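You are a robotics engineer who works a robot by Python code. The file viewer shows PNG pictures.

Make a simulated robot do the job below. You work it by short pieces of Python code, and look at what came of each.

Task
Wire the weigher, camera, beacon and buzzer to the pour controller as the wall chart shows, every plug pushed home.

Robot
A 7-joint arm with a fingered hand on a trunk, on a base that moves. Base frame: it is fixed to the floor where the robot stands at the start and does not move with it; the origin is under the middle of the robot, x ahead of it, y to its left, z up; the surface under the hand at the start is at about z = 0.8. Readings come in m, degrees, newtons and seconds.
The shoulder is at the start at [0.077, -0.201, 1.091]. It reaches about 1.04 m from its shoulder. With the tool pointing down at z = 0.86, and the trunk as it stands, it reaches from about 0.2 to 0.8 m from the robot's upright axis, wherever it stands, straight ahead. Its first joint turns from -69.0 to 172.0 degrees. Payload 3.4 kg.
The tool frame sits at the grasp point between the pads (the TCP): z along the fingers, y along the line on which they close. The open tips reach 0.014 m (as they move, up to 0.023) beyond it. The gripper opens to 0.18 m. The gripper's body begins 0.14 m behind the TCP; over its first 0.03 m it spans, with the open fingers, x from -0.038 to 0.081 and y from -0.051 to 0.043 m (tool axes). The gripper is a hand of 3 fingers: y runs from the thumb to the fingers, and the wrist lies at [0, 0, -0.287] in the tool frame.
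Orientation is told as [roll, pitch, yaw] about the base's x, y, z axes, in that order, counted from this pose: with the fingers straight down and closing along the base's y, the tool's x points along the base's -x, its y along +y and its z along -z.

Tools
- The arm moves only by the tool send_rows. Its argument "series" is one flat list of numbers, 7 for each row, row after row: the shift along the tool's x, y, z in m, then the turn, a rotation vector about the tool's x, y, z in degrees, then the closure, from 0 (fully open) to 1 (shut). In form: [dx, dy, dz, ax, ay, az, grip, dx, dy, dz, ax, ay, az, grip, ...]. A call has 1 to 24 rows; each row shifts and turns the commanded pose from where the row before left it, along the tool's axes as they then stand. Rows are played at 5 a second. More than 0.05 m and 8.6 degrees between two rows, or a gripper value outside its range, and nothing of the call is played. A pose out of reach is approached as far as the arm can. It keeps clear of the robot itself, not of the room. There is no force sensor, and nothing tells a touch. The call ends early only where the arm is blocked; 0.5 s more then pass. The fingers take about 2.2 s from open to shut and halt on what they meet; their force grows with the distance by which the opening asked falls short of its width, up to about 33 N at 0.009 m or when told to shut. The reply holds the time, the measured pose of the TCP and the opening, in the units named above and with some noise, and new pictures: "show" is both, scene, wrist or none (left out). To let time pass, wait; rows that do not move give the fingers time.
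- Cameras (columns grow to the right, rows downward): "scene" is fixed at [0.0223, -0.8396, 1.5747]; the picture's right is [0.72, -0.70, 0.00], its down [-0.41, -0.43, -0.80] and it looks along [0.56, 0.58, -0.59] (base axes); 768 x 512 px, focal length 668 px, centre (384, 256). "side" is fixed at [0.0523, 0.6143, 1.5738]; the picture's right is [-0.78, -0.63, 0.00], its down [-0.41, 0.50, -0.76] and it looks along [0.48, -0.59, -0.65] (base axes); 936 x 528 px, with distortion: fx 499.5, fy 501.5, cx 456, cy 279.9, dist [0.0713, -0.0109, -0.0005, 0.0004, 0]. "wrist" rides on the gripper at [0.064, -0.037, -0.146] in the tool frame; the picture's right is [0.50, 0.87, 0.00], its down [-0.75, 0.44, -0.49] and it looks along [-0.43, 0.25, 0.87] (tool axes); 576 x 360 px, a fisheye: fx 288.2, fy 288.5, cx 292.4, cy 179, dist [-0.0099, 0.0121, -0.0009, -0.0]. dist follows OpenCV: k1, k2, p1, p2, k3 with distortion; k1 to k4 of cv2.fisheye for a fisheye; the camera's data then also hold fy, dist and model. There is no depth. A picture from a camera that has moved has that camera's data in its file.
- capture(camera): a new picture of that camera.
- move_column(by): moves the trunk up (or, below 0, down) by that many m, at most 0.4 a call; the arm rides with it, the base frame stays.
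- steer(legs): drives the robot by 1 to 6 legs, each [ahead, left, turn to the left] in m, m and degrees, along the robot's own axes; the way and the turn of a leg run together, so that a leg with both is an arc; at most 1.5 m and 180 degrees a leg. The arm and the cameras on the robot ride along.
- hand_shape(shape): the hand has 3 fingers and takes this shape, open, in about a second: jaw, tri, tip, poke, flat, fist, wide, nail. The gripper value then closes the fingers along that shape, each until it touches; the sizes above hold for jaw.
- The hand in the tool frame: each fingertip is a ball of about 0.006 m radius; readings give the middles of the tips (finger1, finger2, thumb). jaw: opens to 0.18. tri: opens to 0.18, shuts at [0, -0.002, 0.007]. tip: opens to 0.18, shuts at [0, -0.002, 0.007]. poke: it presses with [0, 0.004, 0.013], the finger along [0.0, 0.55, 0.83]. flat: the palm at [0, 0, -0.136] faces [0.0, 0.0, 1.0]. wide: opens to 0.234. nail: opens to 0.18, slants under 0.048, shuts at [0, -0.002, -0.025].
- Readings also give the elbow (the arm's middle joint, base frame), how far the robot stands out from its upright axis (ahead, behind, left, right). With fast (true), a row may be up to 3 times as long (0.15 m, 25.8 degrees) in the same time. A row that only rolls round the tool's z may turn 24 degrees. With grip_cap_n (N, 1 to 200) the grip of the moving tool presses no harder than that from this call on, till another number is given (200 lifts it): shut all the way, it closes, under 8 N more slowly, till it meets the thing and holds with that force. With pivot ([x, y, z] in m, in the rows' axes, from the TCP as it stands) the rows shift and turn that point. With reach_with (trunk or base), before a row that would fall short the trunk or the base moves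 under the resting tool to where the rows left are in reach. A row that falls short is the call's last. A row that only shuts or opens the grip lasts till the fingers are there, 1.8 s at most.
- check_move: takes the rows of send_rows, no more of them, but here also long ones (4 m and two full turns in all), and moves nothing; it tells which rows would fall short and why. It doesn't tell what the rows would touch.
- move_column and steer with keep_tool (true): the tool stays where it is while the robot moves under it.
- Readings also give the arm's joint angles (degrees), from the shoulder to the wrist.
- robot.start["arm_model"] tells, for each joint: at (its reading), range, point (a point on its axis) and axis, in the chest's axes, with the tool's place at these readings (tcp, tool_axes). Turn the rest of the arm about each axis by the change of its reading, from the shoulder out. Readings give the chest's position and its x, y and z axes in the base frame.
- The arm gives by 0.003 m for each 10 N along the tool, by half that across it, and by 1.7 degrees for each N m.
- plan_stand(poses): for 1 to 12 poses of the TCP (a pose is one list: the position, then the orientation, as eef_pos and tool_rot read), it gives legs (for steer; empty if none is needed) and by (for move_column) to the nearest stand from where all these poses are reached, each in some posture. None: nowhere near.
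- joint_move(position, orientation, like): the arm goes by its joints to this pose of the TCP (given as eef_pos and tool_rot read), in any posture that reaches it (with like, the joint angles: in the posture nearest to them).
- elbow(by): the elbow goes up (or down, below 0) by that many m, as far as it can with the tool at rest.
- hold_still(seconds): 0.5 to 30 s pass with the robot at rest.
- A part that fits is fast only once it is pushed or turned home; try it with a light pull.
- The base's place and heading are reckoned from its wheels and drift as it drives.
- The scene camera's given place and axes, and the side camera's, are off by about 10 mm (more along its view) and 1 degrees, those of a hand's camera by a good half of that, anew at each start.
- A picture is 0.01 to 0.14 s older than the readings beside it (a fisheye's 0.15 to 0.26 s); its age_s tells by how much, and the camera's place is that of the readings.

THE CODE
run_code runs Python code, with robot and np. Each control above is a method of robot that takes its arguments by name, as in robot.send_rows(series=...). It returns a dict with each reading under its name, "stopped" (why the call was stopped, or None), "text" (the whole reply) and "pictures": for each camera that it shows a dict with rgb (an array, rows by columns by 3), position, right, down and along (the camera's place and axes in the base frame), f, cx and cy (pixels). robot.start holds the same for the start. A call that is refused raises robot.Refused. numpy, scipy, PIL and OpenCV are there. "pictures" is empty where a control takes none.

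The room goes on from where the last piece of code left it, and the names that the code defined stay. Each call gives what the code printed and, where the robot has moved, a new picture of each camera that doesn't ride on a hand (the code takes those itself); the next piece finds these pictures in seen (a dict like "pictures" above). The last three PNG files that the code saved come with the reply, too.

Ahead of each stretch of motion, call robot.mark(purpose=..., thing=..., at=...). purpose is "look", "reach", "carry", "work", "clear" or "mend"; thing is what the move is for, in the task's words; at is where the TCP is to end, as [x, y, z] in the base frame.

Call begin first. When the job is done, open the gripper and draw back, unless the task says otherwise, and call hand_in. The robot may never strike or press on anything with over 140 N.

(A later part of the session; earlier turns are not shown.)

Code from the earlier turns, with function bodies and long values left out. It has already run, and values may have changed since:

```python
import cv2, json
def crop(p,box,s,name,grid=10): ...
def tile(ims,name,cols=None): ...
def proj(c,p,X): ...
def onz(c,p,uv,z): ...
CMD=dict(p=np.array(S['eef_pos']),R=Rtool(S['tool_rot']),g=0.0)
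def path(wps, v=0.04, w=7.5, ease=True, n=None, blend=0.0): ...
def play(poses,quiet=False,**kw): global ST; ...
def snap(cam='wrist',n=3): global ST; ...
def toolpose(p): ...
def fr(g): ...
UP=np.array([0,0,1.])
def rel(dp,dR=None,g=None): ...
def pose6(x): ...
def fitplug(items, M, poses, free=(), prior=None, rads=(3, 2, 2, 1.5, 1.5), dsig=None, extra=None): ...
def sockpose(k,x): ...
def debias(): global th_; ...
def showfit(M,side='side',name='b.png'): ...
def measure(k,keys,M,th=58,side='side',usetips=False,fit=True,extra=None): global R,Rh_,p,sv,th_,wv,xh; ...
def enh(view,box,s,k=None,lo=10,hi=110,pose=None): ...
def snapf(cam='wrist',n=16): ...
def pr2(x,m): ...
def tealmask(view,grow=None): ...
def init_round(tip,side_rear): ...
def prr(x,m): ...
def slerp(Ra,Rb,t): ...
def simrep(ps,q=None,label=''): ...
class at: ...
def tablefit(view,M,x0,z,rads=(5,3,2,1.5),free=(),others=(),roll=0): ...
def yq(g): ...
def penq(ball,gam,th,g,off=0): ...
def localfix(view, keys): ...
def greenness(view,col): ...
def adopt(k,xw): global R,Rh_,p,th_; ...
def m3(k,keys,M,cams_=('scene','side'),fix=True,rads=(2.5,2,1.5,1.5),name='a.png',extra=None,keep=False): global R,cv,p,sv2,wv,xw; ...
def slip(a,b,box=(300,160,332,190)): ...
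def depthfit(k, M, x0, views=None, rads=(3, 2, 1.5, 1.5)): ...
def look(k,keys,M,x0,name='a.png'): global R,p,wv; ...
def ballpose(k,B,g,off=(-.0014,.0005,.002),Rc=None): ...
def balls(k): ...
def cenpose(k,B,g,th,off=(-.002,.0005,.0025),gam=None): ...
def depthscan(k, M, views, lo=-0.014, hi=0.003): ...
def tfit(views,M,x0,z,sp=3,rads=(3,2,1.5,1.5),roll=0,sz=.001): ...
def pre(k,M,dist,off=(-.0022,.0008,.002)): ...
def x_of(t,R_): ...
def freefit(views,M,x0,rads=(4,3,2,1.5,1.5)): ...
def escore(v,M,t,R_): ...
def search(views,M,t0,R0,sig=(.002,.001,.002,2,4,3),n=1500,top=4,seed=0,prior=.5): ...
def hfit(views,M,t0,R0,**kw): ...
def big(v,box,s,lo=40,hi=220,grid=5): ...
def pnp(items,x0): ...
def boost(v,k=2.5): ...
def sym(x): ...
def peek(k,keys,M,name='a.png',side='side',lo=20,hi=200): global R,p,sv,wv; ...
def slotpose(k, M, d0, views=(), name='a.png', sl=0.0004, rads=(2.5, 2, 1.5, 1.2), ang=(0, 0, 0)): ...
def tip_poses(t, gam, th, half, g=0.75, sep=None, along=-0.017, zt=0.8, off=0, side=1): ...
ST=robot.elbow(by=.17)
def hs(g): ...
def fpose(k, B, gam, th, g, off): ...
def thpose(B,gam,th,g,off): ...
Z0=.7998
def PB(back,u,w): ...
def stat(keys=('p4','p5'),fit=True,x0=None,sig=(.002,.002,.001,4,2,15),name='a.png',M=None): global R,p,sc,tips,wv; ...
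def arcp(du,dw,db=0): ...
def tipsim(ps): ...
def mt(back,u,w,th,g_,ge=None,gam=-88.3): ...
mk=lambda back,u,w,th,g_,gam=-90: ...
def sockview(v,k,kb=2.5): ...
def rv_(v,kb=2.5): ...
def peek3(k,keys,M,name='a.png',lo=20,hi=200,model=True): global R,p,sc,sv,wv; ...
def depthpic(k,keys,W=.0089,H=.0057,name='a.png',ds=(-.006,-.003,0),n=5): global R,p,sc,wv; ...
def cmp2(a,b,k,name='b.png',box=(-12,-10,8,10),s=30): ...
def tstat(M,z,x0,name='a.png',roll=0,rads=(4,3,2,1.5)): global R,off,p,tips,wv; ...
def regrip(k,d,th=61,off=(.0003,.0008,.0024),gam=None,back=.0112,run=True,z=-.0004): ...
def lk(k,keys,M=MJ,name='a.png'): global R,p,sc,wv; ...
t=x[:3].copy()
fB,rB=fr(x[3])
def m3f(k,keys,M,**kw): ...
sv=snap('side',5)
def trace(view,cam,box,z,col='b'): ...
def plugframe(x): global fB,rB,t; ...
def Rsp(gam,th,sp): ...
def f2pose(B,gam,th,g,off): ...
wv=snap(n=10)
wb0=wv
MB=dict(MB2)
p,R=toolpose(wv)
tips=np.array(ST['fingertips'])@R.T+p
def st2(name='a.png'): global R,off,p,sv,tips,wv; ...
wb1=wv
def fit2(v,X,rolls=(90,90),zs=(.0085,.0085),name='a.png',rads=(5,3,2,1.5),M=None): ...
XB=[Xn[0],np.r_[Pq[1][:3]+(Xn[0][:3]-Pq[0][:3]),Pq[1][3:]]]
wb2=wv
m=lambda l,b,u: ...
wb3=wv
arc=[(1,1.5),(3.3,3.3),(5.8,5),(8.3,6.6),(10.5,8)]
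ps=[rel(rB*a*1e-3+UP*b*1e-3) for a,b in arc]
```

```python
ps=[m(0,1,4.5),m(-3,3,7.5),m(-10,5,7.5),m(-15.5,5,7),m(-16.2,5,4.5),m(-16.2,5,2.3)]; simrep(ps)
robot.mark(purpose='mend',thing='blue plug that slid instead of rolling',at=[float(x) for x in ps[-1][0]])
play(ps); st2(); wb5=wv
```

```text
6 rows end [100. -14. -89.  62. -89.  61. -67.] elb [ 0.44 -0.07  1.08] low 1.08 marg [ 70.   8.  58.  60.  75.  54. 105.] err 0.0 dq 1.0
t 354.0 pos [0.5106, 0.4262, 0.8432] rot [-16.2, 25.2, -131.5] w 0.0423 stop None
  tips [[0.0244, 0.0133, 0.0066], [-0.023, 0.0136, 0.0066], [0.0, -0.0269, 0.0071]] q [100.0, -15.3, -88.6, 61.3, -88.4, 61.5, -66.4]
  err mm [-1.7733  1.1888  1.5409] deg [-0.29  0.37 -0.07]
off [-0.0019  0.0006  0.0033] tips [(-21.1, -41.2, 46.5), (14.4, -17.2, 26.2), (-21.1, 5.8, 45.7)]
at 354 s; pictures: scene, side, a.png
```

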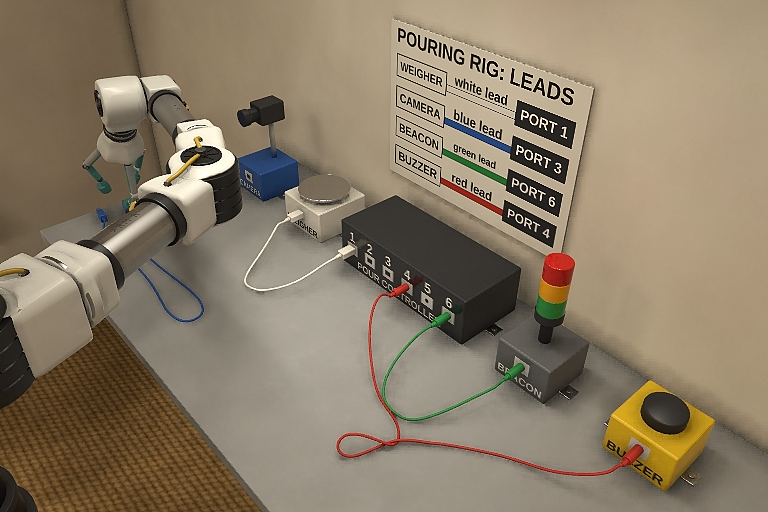

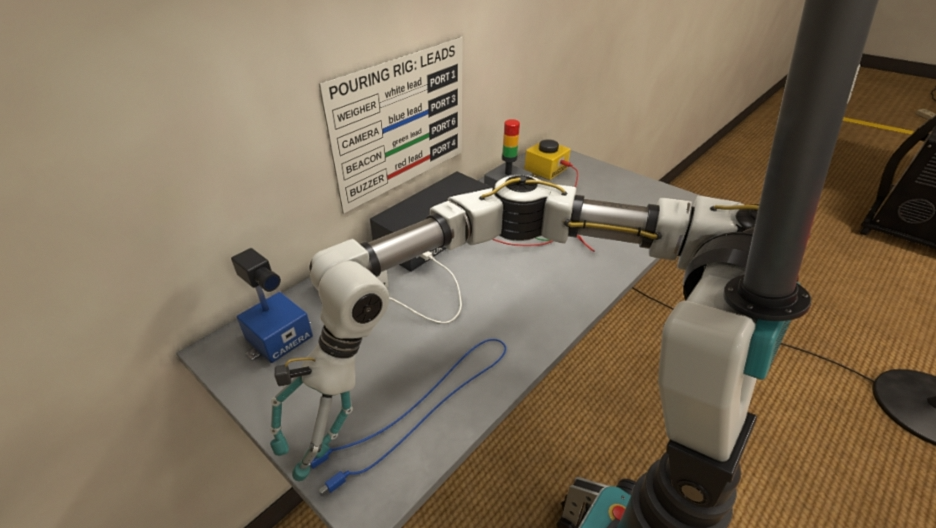

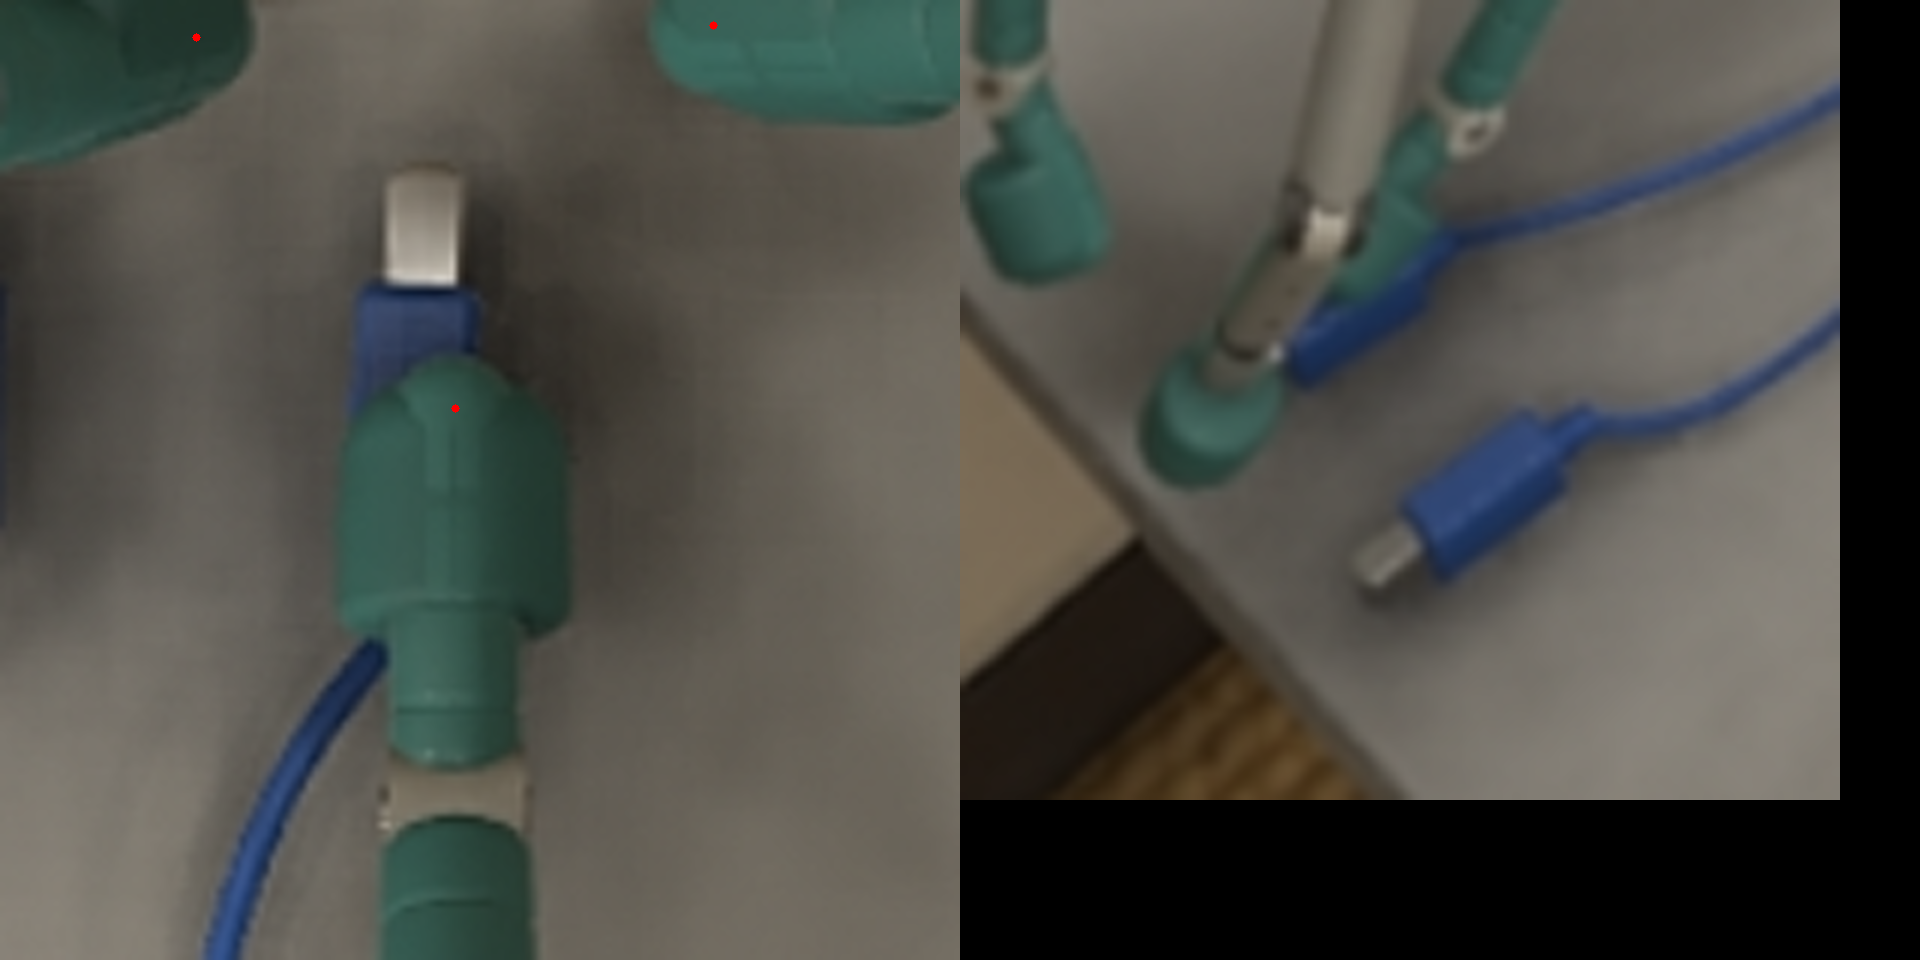

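```python
arc=[(1.5,0),(3.5,0),(5.5,0),(7.5,0),(9.5,-.2),(11.5,-.5)]
ps=[rel(rB*a*1e-3+UP*b*1e-3) for a,b in arc]
robot.mark(purpose='work',thing='roll the blue plug onto its broad side',at=[float(x) for x in CMD['p']+rB*.02-UP*.004])
play(ps); st2(); wb6=wv
```

```text
t 355.6 pos [0.5221, 0.425, 0.8423] rot [-16.2, 25.2, -131.4] w 0.0422 stop None
  tips [[0.0244, 0.0133, 0.0066], [-0.0227, 0.0147, 0.0066], [0.0, -0.0269, 0.0071]] q [99.7, -15.4, -88.3, 59.3, -87.8, 61.8, -68.5]
  err mm [-1.6835  1.423   1.1409] deg [-0.29  0.37  0.03]
off [-0.0006 -0.0006  0.0021] tips [(-20.2, -54.1, 44.8), (15.6, -31.3, 24.3), (-20.1, -7.1, 44.1)]
at 356 s; pictures: scene, side, a.png
```

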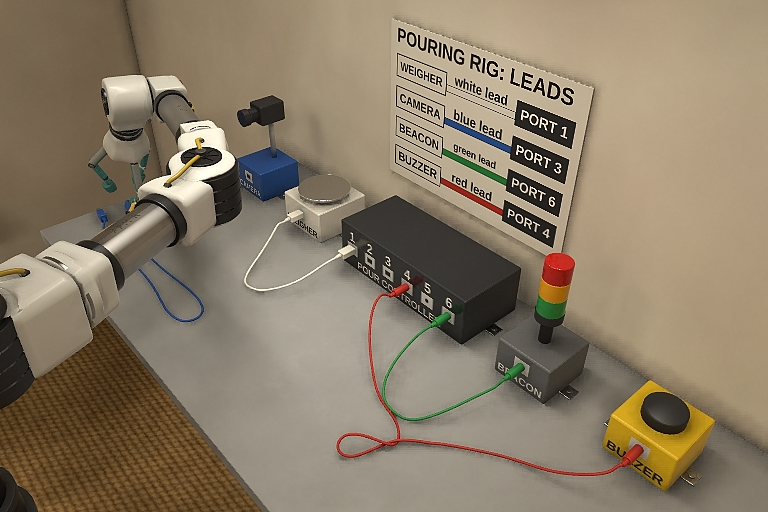

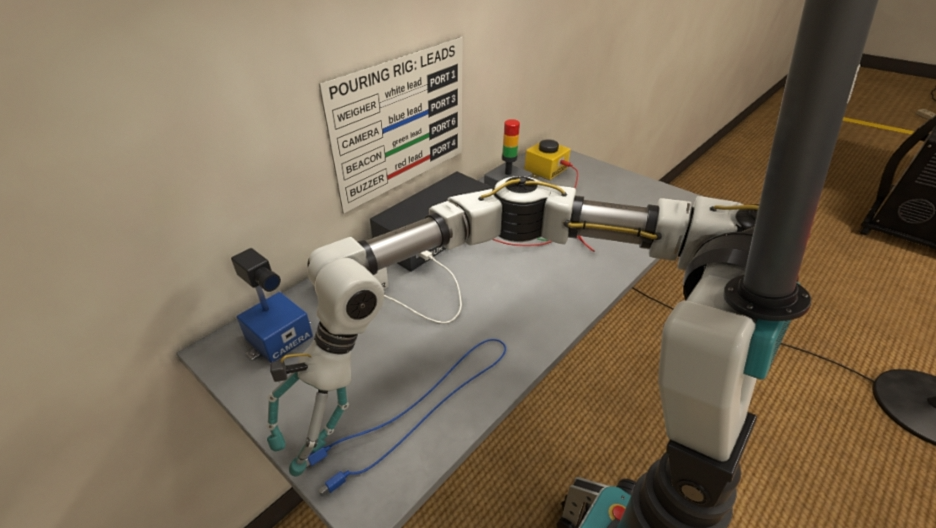

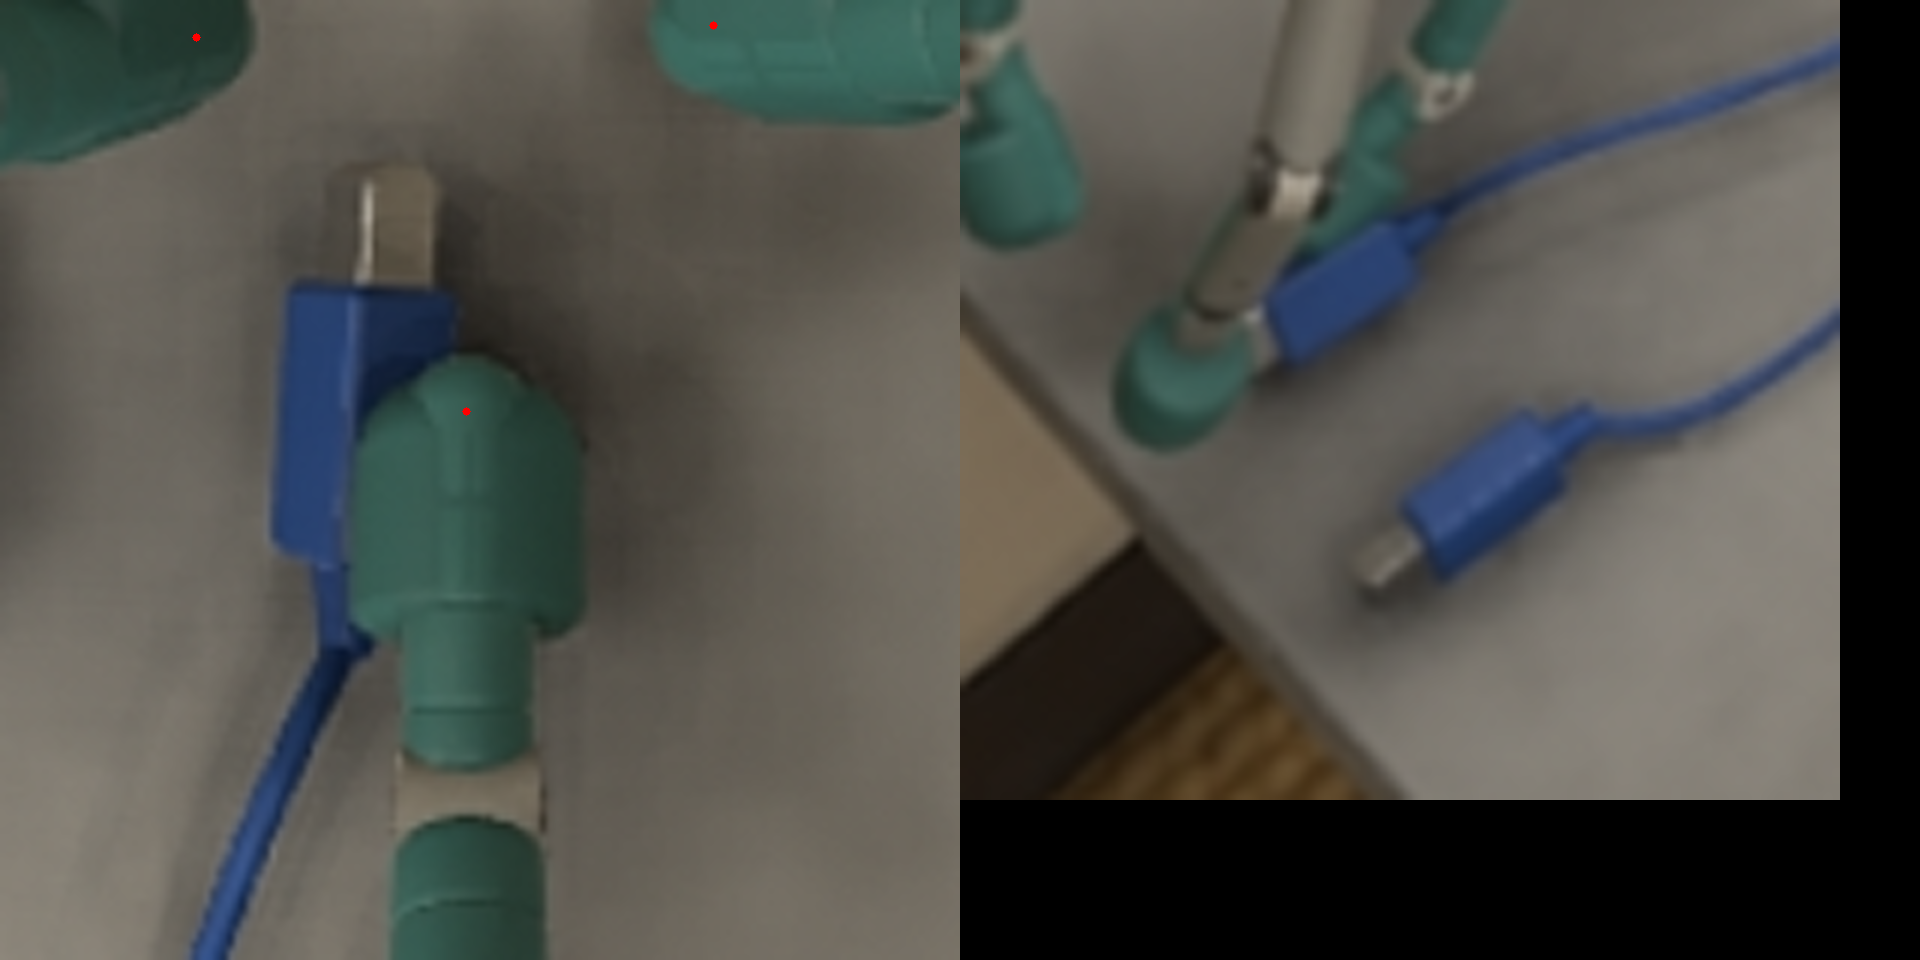

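```python
c=onz('wrist',wv,np.array([372,290])/6-.5+[220,130],Z0+.011)
sv6=snap('side',12)
res=[]
for ro in (115,125,135):
    x=np.r_[c[:2],Z0+.0105,79,0,ro]
    pr=lambda x,m:np.r_[x[4]/1,(x[2]-Z0-(m['W']*abs(np.sin(np.radians(x[5])))+m['H']*abs(np.cos(np.radians(x[5]))))/2)/.001,(m['H']-.013)/.0003]
    Pp,Mx,sd,ims=fitplug([(boost(wv,1.5),0),(boost(sv6,1.5),0)],MB,[x],free=('W','H','L'),prior=pr,rads=(4,3,2,1.5,1.5),dsig=.002); print(Pp[0].round(4),[round(Mx[k]*1e3,2) for k in 'WHL']); res+=ims
tile(res,'a.png',2)
```

```text
[  0.5131   0.4169   0.8098  77.6378  -0.3157 125.3608] [np.float64(16.3), np.float64(12.53), np.float64(30.31)]
[  0.5131   0.4169   0.8098  77.6417  -0.3228 125.3817] [np.float64(16.29), np.float64(12.53), np.float64(30.32)]
[  0.5131   0.4169   0.8098  77.6436  -0.3273 125.4146] [np.float64(16.28), np.float64(12.53), np.float64(30.32)]
at 356 s; pictures: a.png
```

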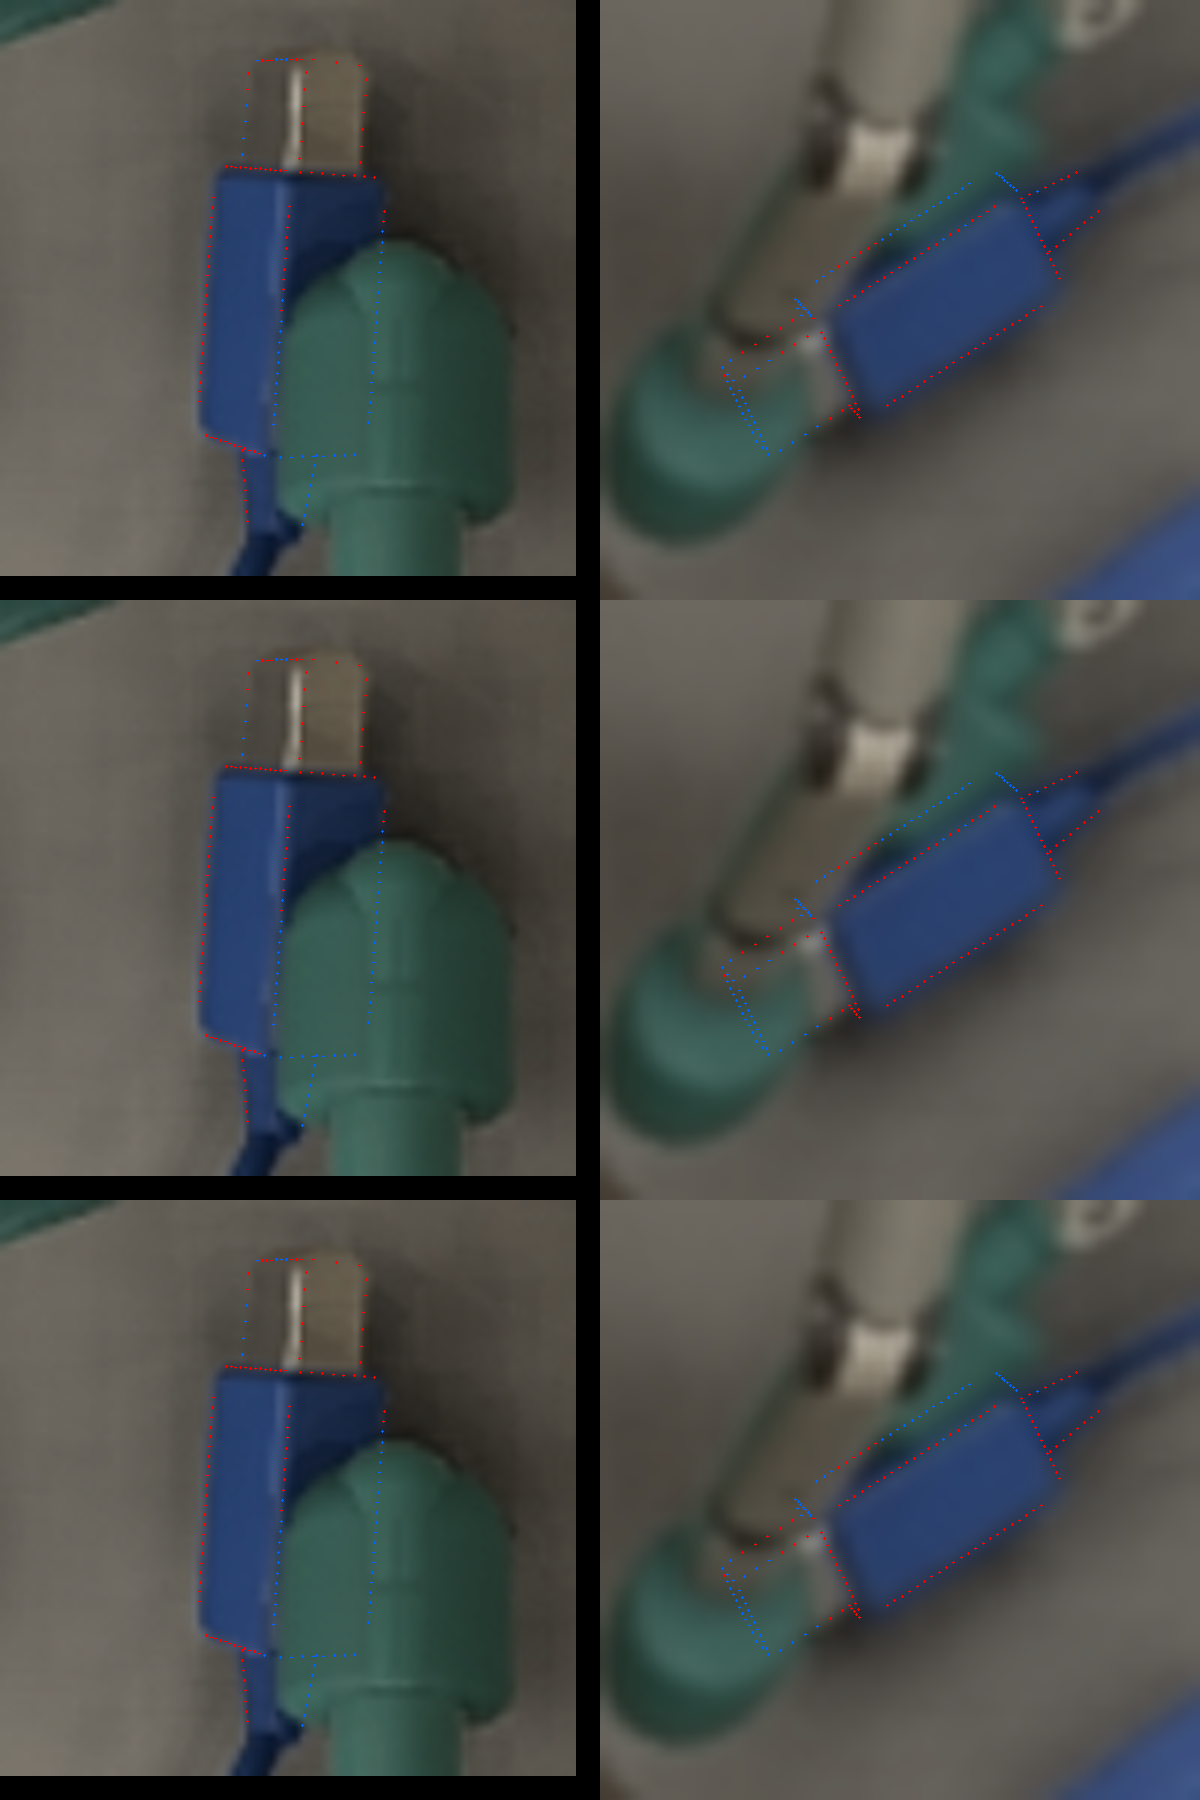

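```python
arc=[(1.5,-.5),(3,-1.3),(4.3,-2.2),(5.3,-3.2),(6,-4.2)]
ps=[rel(rB*a*1e-3+UP*b*1e-3) for a,b in arc]
play(ps); st2(); wb7=wv
MB.update(W=.0163,H=.0126,L=.030)
def tiltfit(x0,rolls,name='b.png'):
    res=[]
    for ro in rolls:
        x=np.array(x0); x[5]=ro
        pr=lambda x,m:np.r_[x[4]/1,(x[2]-Z0-(m['W']*abs(np.sin(np.radians(x[5])))+m['H']*abs(np.cos(np.radians(x[5]))))/2)/.001]
        Pp,Mx,sd,ims=fitplug([(boost(wv,1.5),0),(boost(sv,1.5),0)],MB,[x],prior=pr,rads=(5,3,2,1.5,1.5),dsig=.002); print(Pp[0].round(4)); res+=ims
    tile(res,name,2); return Pp[0]
xt=tiltfit(Pp[0]+np.r_[rB*.002,0,0,0],(150,165))
```

```text
t 356.9 pos [0.5272, 0.4236, 0.8378] rot [-16.2, 25.2, -131.4] w 0.0425 stop None
  tips [[0.0244, 0.0133, 0.0066], [-0.0246, 0.0147, 0.0072], [0.0, -0.0269, 0.0071]] q [99.1, -15.4, -88.4, 58.5, -87.8, 61.5, -69.5]
  err mm [-2.5366  0.7712  0.8409] deg [-0.29  0.37  0.03]
off [-0.0024  0.0005  0.0016] tips [(-21.0, -58.2, 40.1), (15.8, -34.3, 18.3), (-20.9, -11.2, 39.5)]
[  0.5152   0.4214   0.8101  82.5283  -0.046  121.5167]
[  0.5101   0.4201   0.8089  81.9007  -0.0562 206.2375]
at 357 s; pictures: scene, side, a.png, b.png
```

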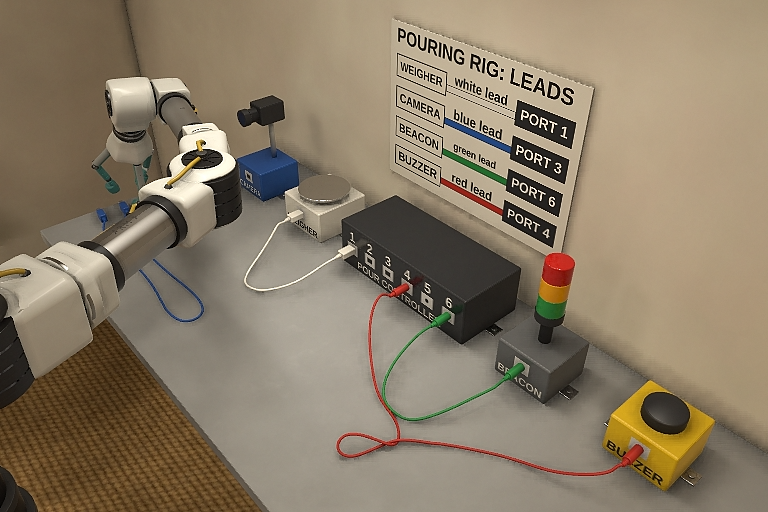

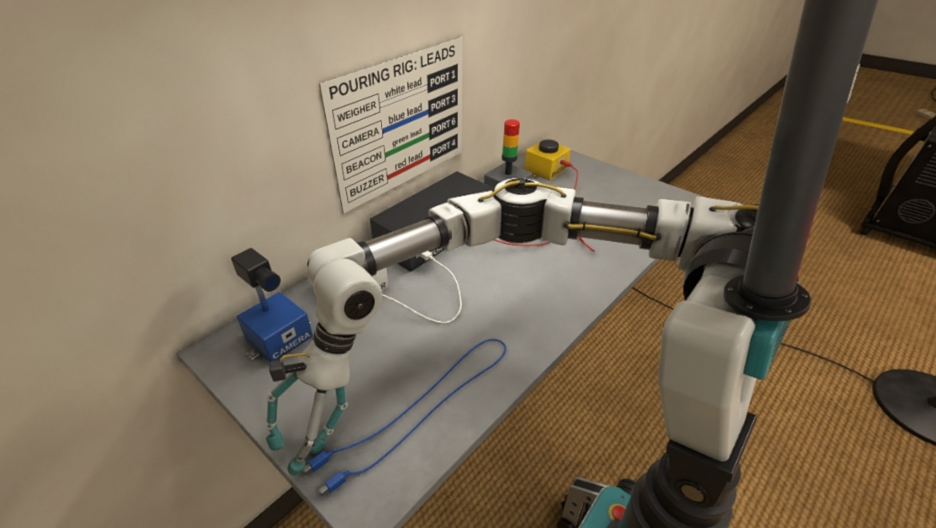

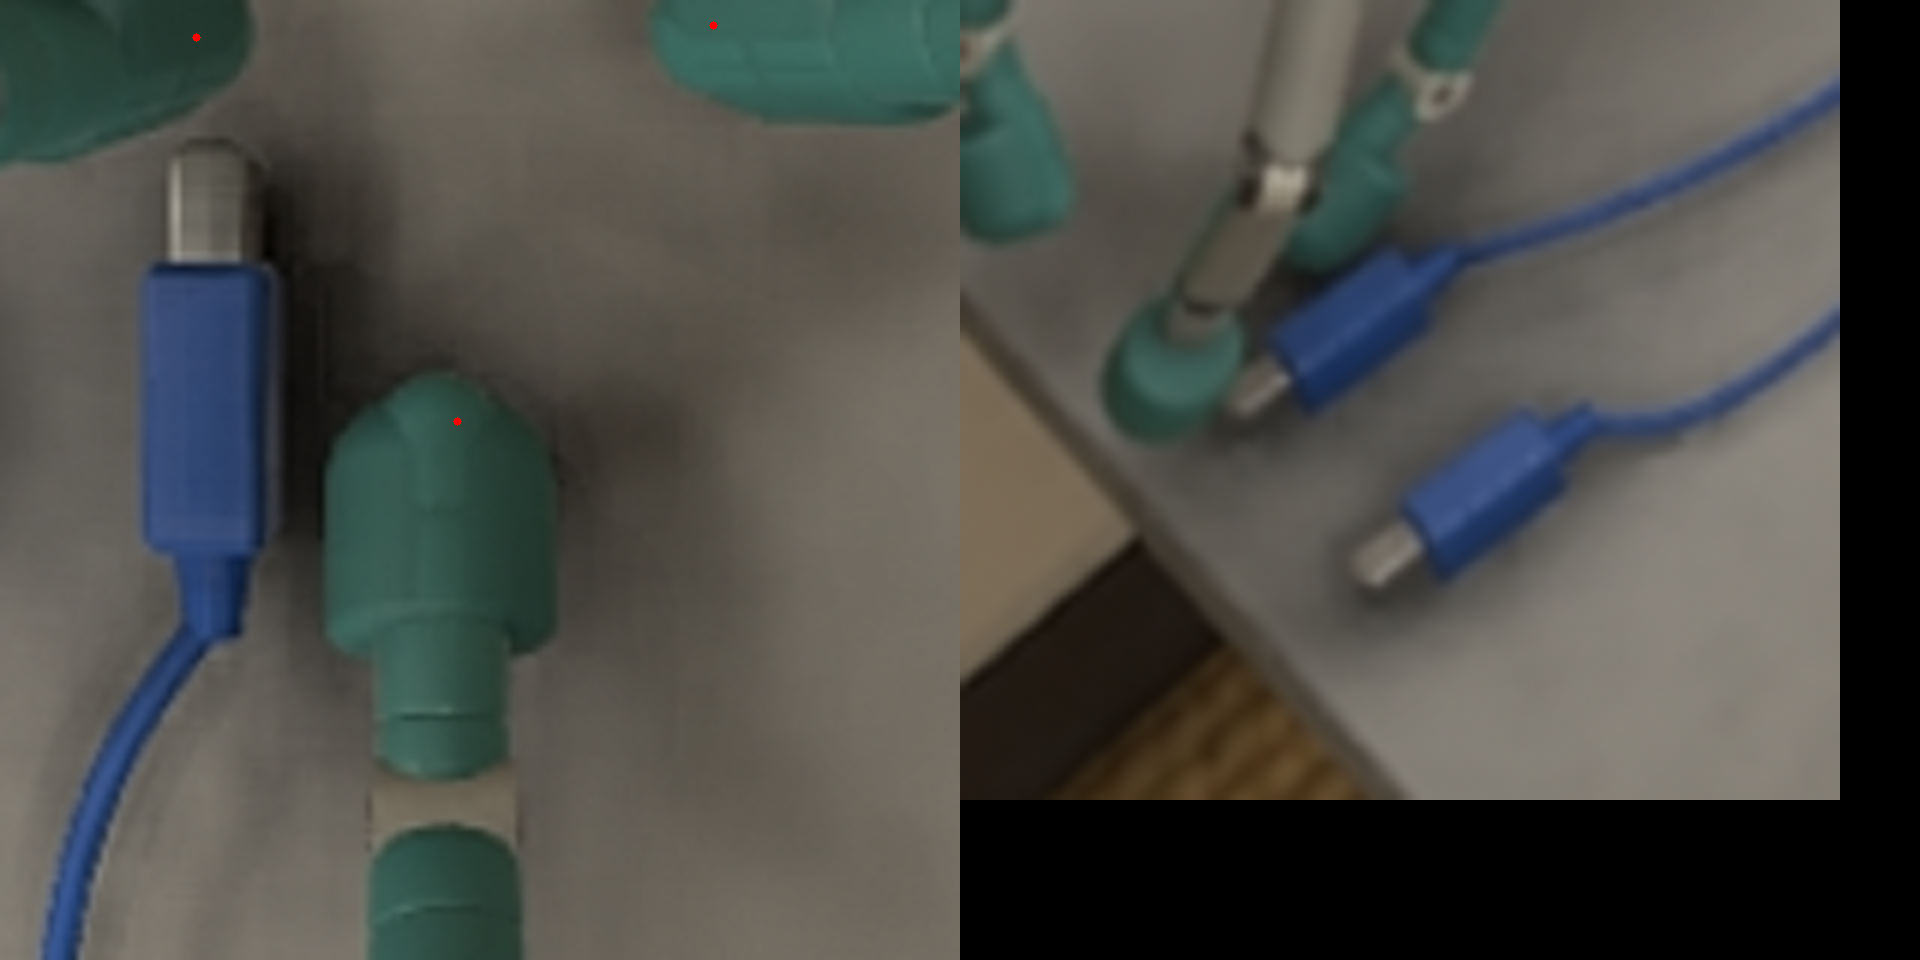

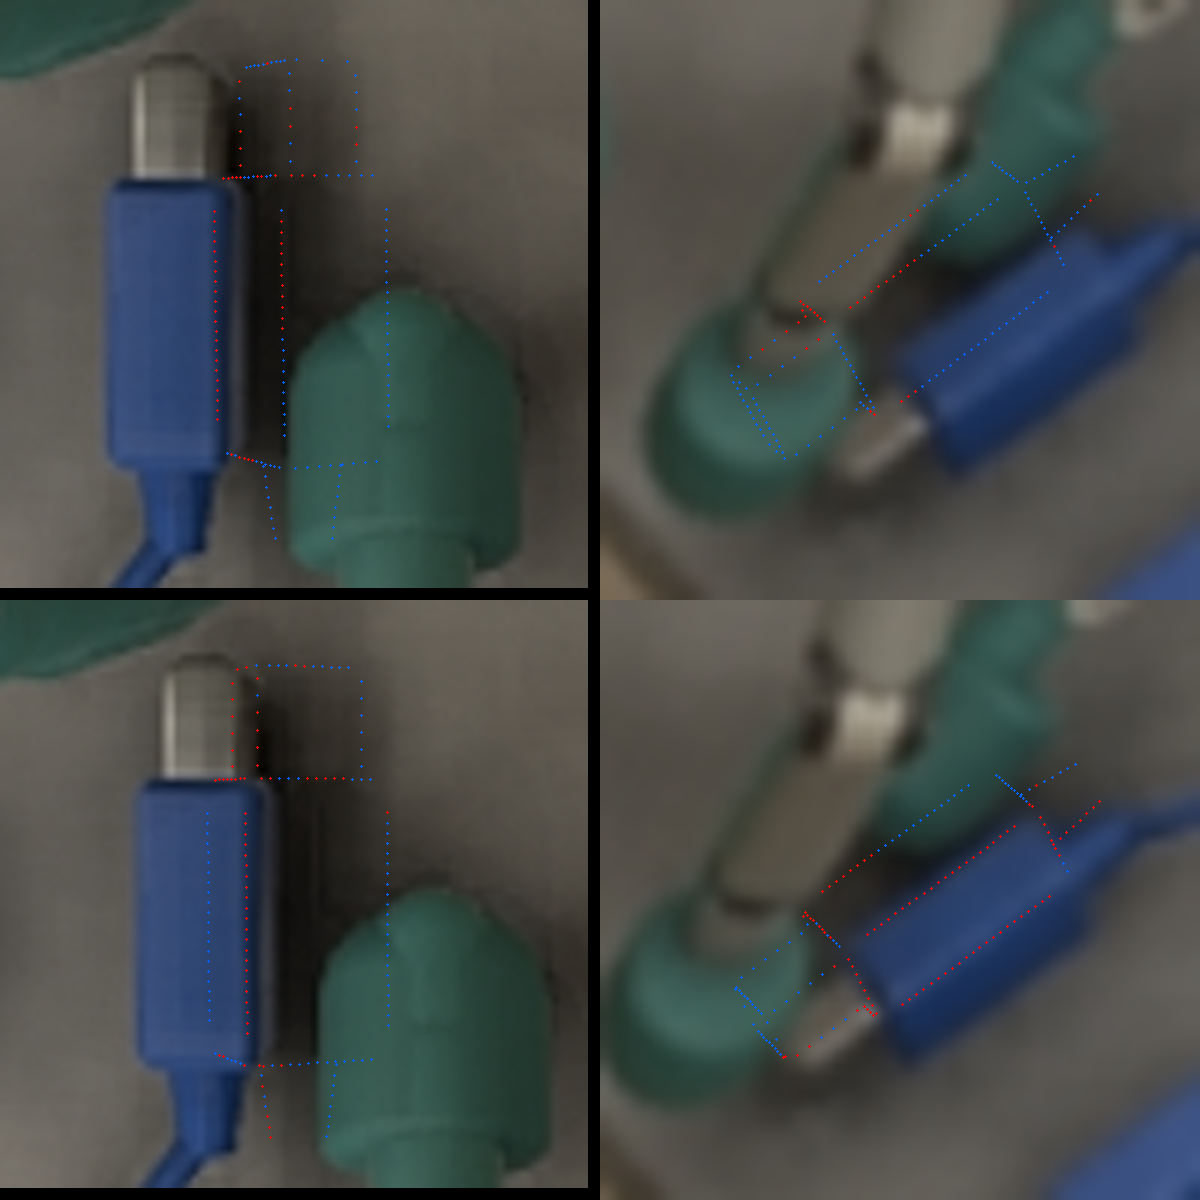

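```python
import linecache,re
ks=sorted([k for k in linecache.cache if re.match(r'code\d+',k)],key=lambda k:int(k[4:]))
print(len(ks),ks[:3],ks[-3:])
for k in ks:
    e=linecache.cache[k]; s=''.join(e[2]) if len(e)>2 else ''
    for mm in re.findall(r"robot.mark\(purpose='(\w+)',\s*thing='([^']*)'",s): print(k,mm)
```

```text
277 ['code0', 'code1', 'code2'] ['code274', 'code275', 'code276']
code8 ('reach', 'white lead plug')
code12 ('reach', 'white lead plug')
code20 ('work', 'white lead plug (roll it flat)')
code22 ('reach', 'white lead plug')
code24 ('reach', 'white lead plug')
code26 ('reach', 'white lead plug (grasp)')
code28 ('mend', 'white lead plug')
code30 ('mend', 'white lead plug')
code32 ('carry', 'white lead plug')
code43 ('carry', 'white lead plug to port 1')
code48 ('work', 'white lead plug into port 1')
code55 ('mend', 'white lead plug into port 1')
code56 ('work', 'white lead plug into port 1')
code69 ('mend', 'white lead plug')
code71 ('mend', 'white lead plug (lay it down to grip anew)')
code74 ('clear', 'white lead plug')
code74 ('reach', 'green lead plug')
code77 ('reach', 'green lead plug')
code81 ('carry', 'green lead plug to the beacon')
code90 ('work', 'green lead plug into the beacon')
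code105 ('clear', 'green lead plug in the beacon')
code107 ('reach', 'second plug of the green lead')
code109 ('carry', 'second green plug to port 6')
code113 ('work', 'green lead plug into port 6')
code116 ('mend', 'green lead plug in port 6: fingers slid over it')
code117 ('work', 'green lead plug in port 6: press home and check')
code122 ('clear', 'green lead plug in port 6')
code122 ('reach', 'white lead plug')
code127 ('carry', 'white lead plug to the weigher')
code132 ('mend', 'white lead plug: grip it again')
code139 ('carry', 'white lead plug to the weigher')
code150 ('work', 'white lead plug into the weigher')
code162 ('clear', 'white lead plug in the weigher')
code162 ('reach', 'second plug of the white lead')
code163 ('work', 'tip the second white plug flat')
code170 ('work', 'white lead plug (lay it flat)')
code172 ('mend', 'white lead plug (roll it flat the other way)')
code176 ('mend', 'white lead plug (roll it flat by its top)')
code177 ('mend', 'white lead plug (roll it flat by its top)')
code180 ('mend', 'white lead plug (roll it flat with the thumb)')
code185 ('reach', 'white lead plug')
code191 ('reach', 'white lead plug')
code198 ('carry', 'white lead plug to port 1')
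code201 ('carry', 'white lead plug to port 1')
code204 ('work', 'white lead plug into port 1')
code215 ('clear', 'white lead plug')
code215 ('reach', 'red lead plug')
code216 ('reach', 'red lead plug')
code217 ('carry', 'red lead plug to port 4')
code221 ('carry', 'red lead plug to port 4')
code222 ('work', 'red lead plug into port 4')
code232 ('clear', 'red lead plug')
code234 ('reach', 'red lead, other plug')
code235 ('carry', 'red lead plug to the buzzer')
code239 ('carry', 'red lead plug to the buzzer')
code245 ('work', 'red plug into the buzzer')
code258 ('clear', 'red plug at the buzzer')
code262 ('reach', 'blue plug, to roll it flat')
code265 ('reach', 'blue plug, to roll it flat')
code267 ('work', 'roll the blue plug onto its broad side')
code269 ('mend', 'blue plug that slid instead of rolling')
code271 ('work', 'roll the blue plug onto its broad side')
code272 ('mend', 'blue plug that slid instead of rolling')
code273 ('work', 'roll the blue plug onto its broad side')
at 357 s; pictures: none, as the robot has not moved
```

```python
c=onz('wrist',wv,np.array([205,265])/6-.5+[220,130],Z0+.0145)
X1=fit2(wv,[np.r_[c[:2],0,82,0,90]],zs=(.00815,),rads=(3,2,1.5))[0]; plugframe(X1)
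G=X1[3]; off=np.array([-.002,0,.001])
w1=f2pose(PB(18,-22,31),G,30,.80,off)
w2=fpose(1,PB(17,-3.3,31),G,38,.967,off)
mid=((w1[0]+w2[0])/2+UP*.003,Rsp(G,34,-30),.92)
with at(w1): ps=[w1]+path([w2],w=9,n=9)
simrep(ps); tipsim(ps)
with at(w2): simrep(path([fpose(1,PB(14,-3.3,22),G,38,.967,off),fpose(1,PB(14,-30,19),G,38,.967,off),penq(PB(27,-14.5,6.5),G,54,.83,off)],v=.01),simrep(ps))
```

```text
[ 0.501   0.4221  0.8082 81.455   0.0317 89.6889]
 10 rows end [ 97.  -6. -89.  77. -95.  52.   1.] elb [ 0.46 -0.13  1.07] low 1.07 marg [ 70.   9.  58.  59.  69.  54. 105.] err 0.0 dq 10.0
[(-14, -43.4, 49.5), (18, -22.0, 31.0), (-15, -0.6, 48.9)]
[(-12, -42.0, 48.3), (18, -19.4, 30.7), (-14, -0.5, 48.8)]
[(-8, -38.7, 45.8), (18, -14.1, 30.4), (-13, -0.4, 48.5)]
[(-2, -33.7, 42.5), (18, -7.7, 30.1), (-11, -0.2, 47.8)]
[(2, -28.2, 39.5), (18, -2.0, 30.1), (-9, 0.1, 46.7)]
[(7, -22.4, 36.8), (17, 3.0, 30.2), (-6, 0.7, 45.1)]
[(11, -16.3, 34.4), (17, 7.2, 30.4), (-3, 1.6, 43.2)]
[(14, -10.1, 32.4), (17, 10.7, 30.6), (1, 3.0, 41.1)]
[(16, -5.4, 31.1), (17, 12.9, 30.6), (4, 4.5, 39.3)]
[(17, -3.3, 30.6), (17, 13.8, 30.6), (5, 5.2, 38.4)]
 10 rows end [ 97.  -6. -89.  77. -95.  52.   1.] elb [ 0.46 -0.13  1.07] low 1.07 marg [ 70.   9.  58.  59.  69.  54. 105.] err 0.0 dq 10.0
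 8 rows end [  88.    4.  -89.   84. -101.   34.   -2.] elb [ 0.45 -0.19  1.  ] low 1.0 marg [ 73.  17.  57.  60.  63.  63. 168.] err 0.0 dq 8.0
at 357 s; pictures: a.png
```

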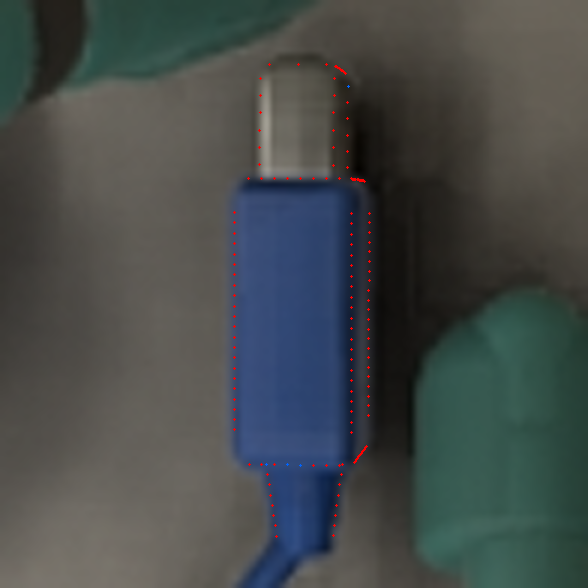

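```python
w1=f2pose(PB(20,-22,33),G,30,.79,off)
w2=fpose(1,PB(27,-1,31.5),G,38,.967,off)
with at(w1): ps=[rel(UP*.007),w1]+path([w2],w=9,n=9)
ps[0]=((CMD['p']+w1[0])/2,CMD['R'],.77)
ps=[(a+UP*(.002 if 2<=i<9 else 0),b,g) for i,(a,b,g) in enumerate(ps)]
simrep(ps)
robot.mark(purpose='mend',thing='blue plug that sprang back on edge',at=[float(x) for x in ps[-1][0]])
play(ps)
def st3(name='a.png',box=(230,70,390,230)):
    global wv,p,R,tips,off,sv
    wv=snap(n=6); p,R=toolpose(wv); off=p-CMD['p']; tips=np.array(ST['fingertips'])@R.T+p; sv=snap('side',6)
    print('off',off,'tips',[(round(float(-(a-t)@fB*1e3),1),round(float(-(a-t)@rB*1e3),1),round(float(a[2]-Z0)*1e3,1)) for a in tips])
    im=crop(wv,box,6,None,0)
    for a in tips:
        u=proj('wrist',wv,a)[0]; cv2.circle(im,tuple(((u-box[:2]+.5)*6).astype(int)),4,(255,0,0),-1)
    u=proj('side',sv,t)[0].astype(int)
    tile([im,crop(sv,(u[0]-35,u[1]-55,u[0]+55,u[1]+35),10,None,0)],name)
st3()
```

```text
11 rows end [ 97.  -4. -89.  79. -95.  52.   2.] elb [ 0.46 -0.14  1.07] low 1.07 marg [ 70.   9.  58.  58.  69.  53. 103.] err 0.0 dq 10.0
t 359.6 pos [0.4902, 0.3971, 0.8393] rot [-37.9, -0.5, 171.7] w 0.0058 stop None
  tips [[0.0069, 0.0058, 0.007], [-0.007, 0.0043, 0.0065], [-0.0004, -0.0104, 0.0069]] q [98.7, -5.3, -90.1, 78.7, -94.2, 51.8, 3.1]
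  err mm [-1.296   0.9204  1.0029] deg [-0.03  0.51  0.25]
off [-0.0022  0.0001 -0.0002] tips [(27.5, 0.9, 29.1), (26.6, 14.8, 30.5), (14.8, 8.2, 39.2)]
at 360 s; pictures: scene, side, a.png
```

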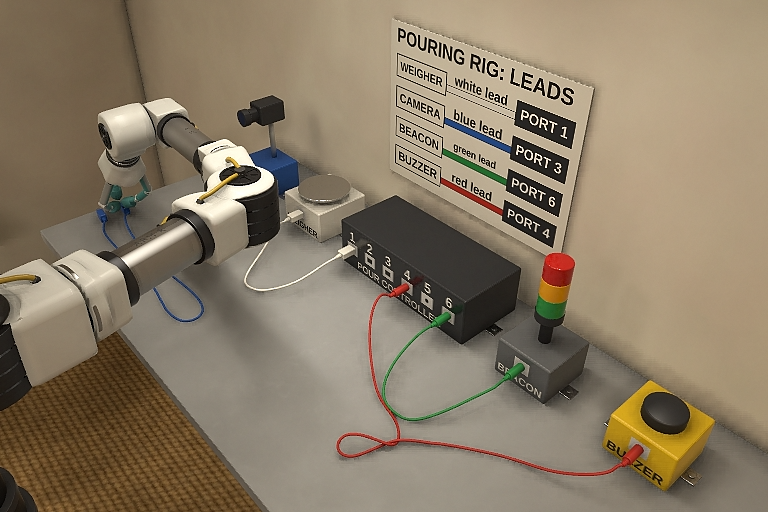

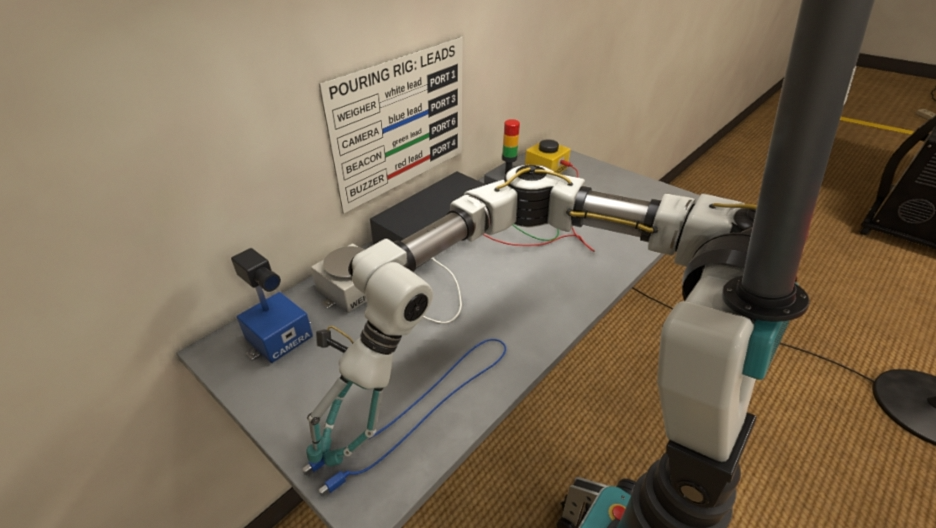

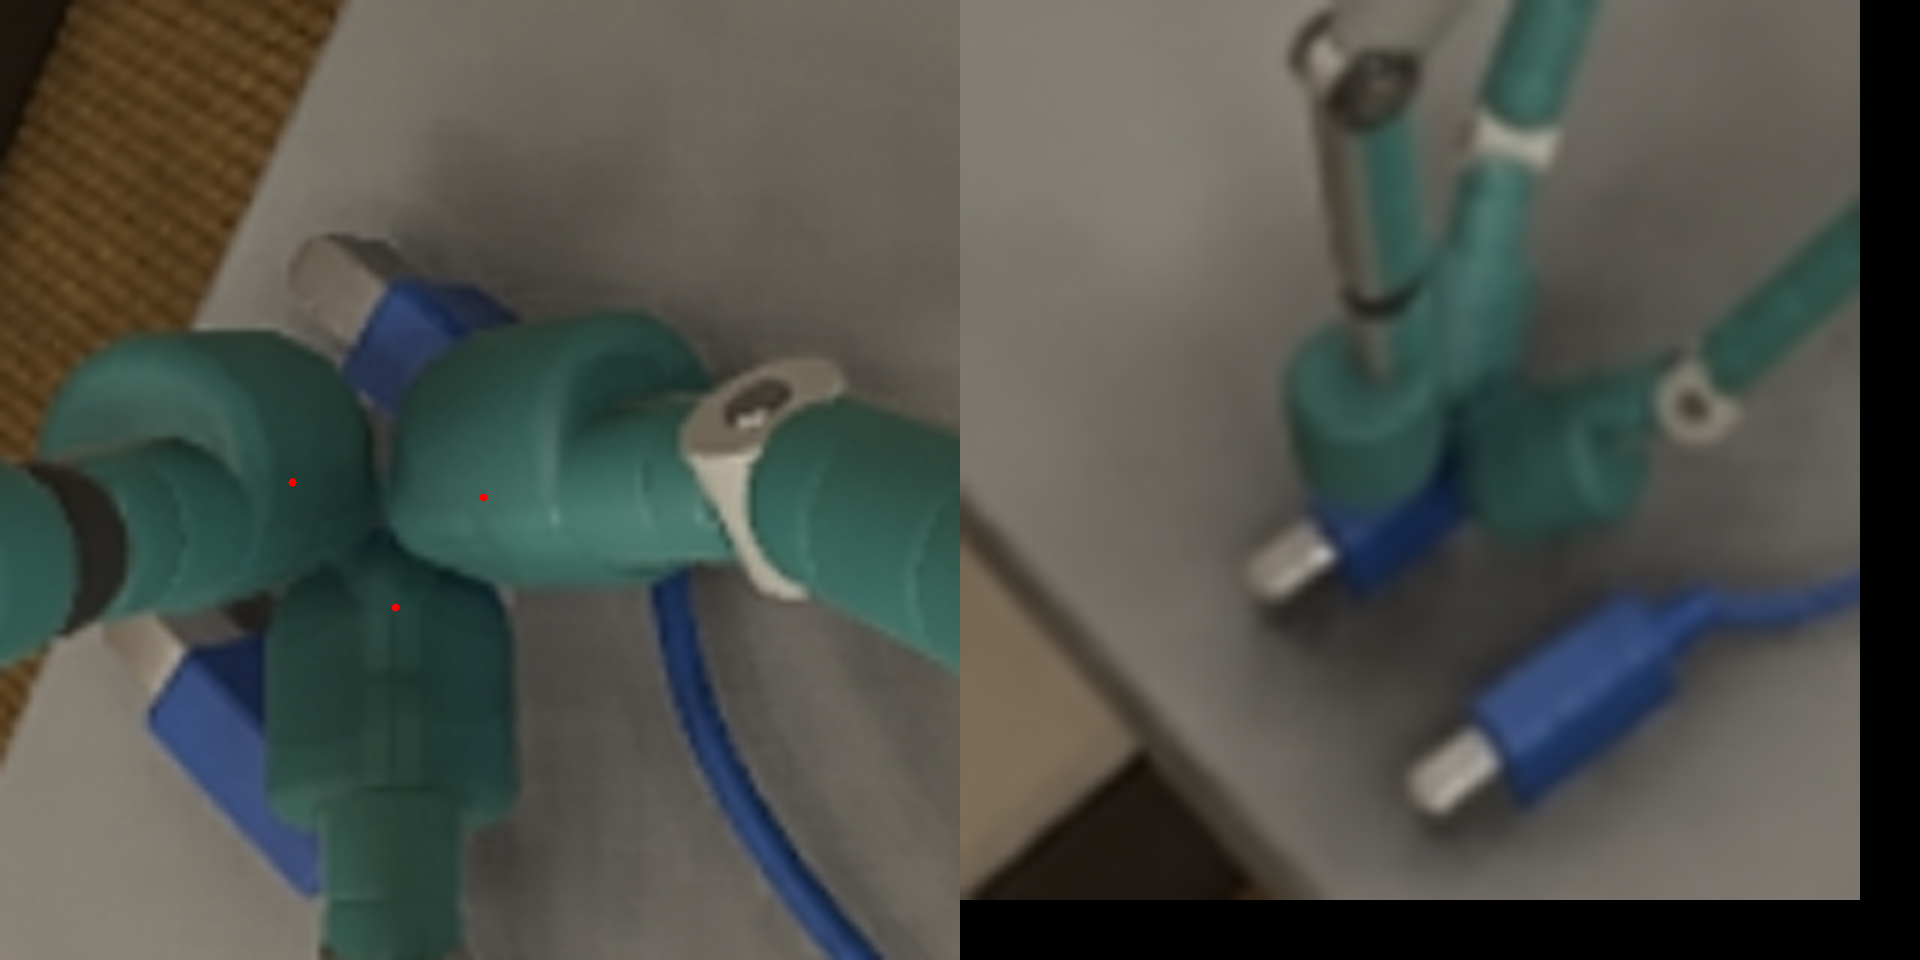

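```python
def fit1(x,ro,z,views=None,name='b.png',sr=.5):
    res=[]
    for dl in (-2,0,2):
        xx=np.array(x); xx[:3]+=dl*1e-3*rB; xx[5]=ro; xx[4]=0; xx[2]=Z0+z
        pr=lambda x,m:np.r_[x[4]/.5,(x[5]-ro)/sr,(x[2]-Z0-z)/.0005,(x[3]-xx[3])/2]
        Pp,_,sd,ims=fitplug([(boost(v,1.5),0) for v in (views or [wv])],MB,[xx],prior=pr,rads=(4,3,2,1.5)); res.append((np.sum(1/sd[:2]),Pp[0],ims)); print(Pp[0].round(4),round(res[-1][0]))
    b=max(res,key=lambda a:a[0]); tile(b[2],name); tt,RR=pose6(b[1]); f,r_=fr(b[1][3])
    print('tips rel plug (back,left,up)',[(round(float(-(a-tt)@f*1e3),1),round(float(-(a-tt)@r_*1e3),1),round(float(a[2]-Z0)*1e3,1)) for a in tips]); return b[1]
X1n=fit1(X1,90,.00815)
```

```text
[ 0.5013  0.4218  0.8079 79.9469  0.1635 90.0398] 9238
[ 0.5013  0.4218  0.8079 79.9497  0.1636 90.0402] 9238
[ 0.5013  0.4218  0.8079 79.9217  0.1622 90.0362] 9244
tips rel plug (back,left,up) [(27.2, 0.5, 29.1), (26.8, 14.4, 30.5), (14.7, 8.1, 39.2)]
at 360 s; pictures: b.png
```

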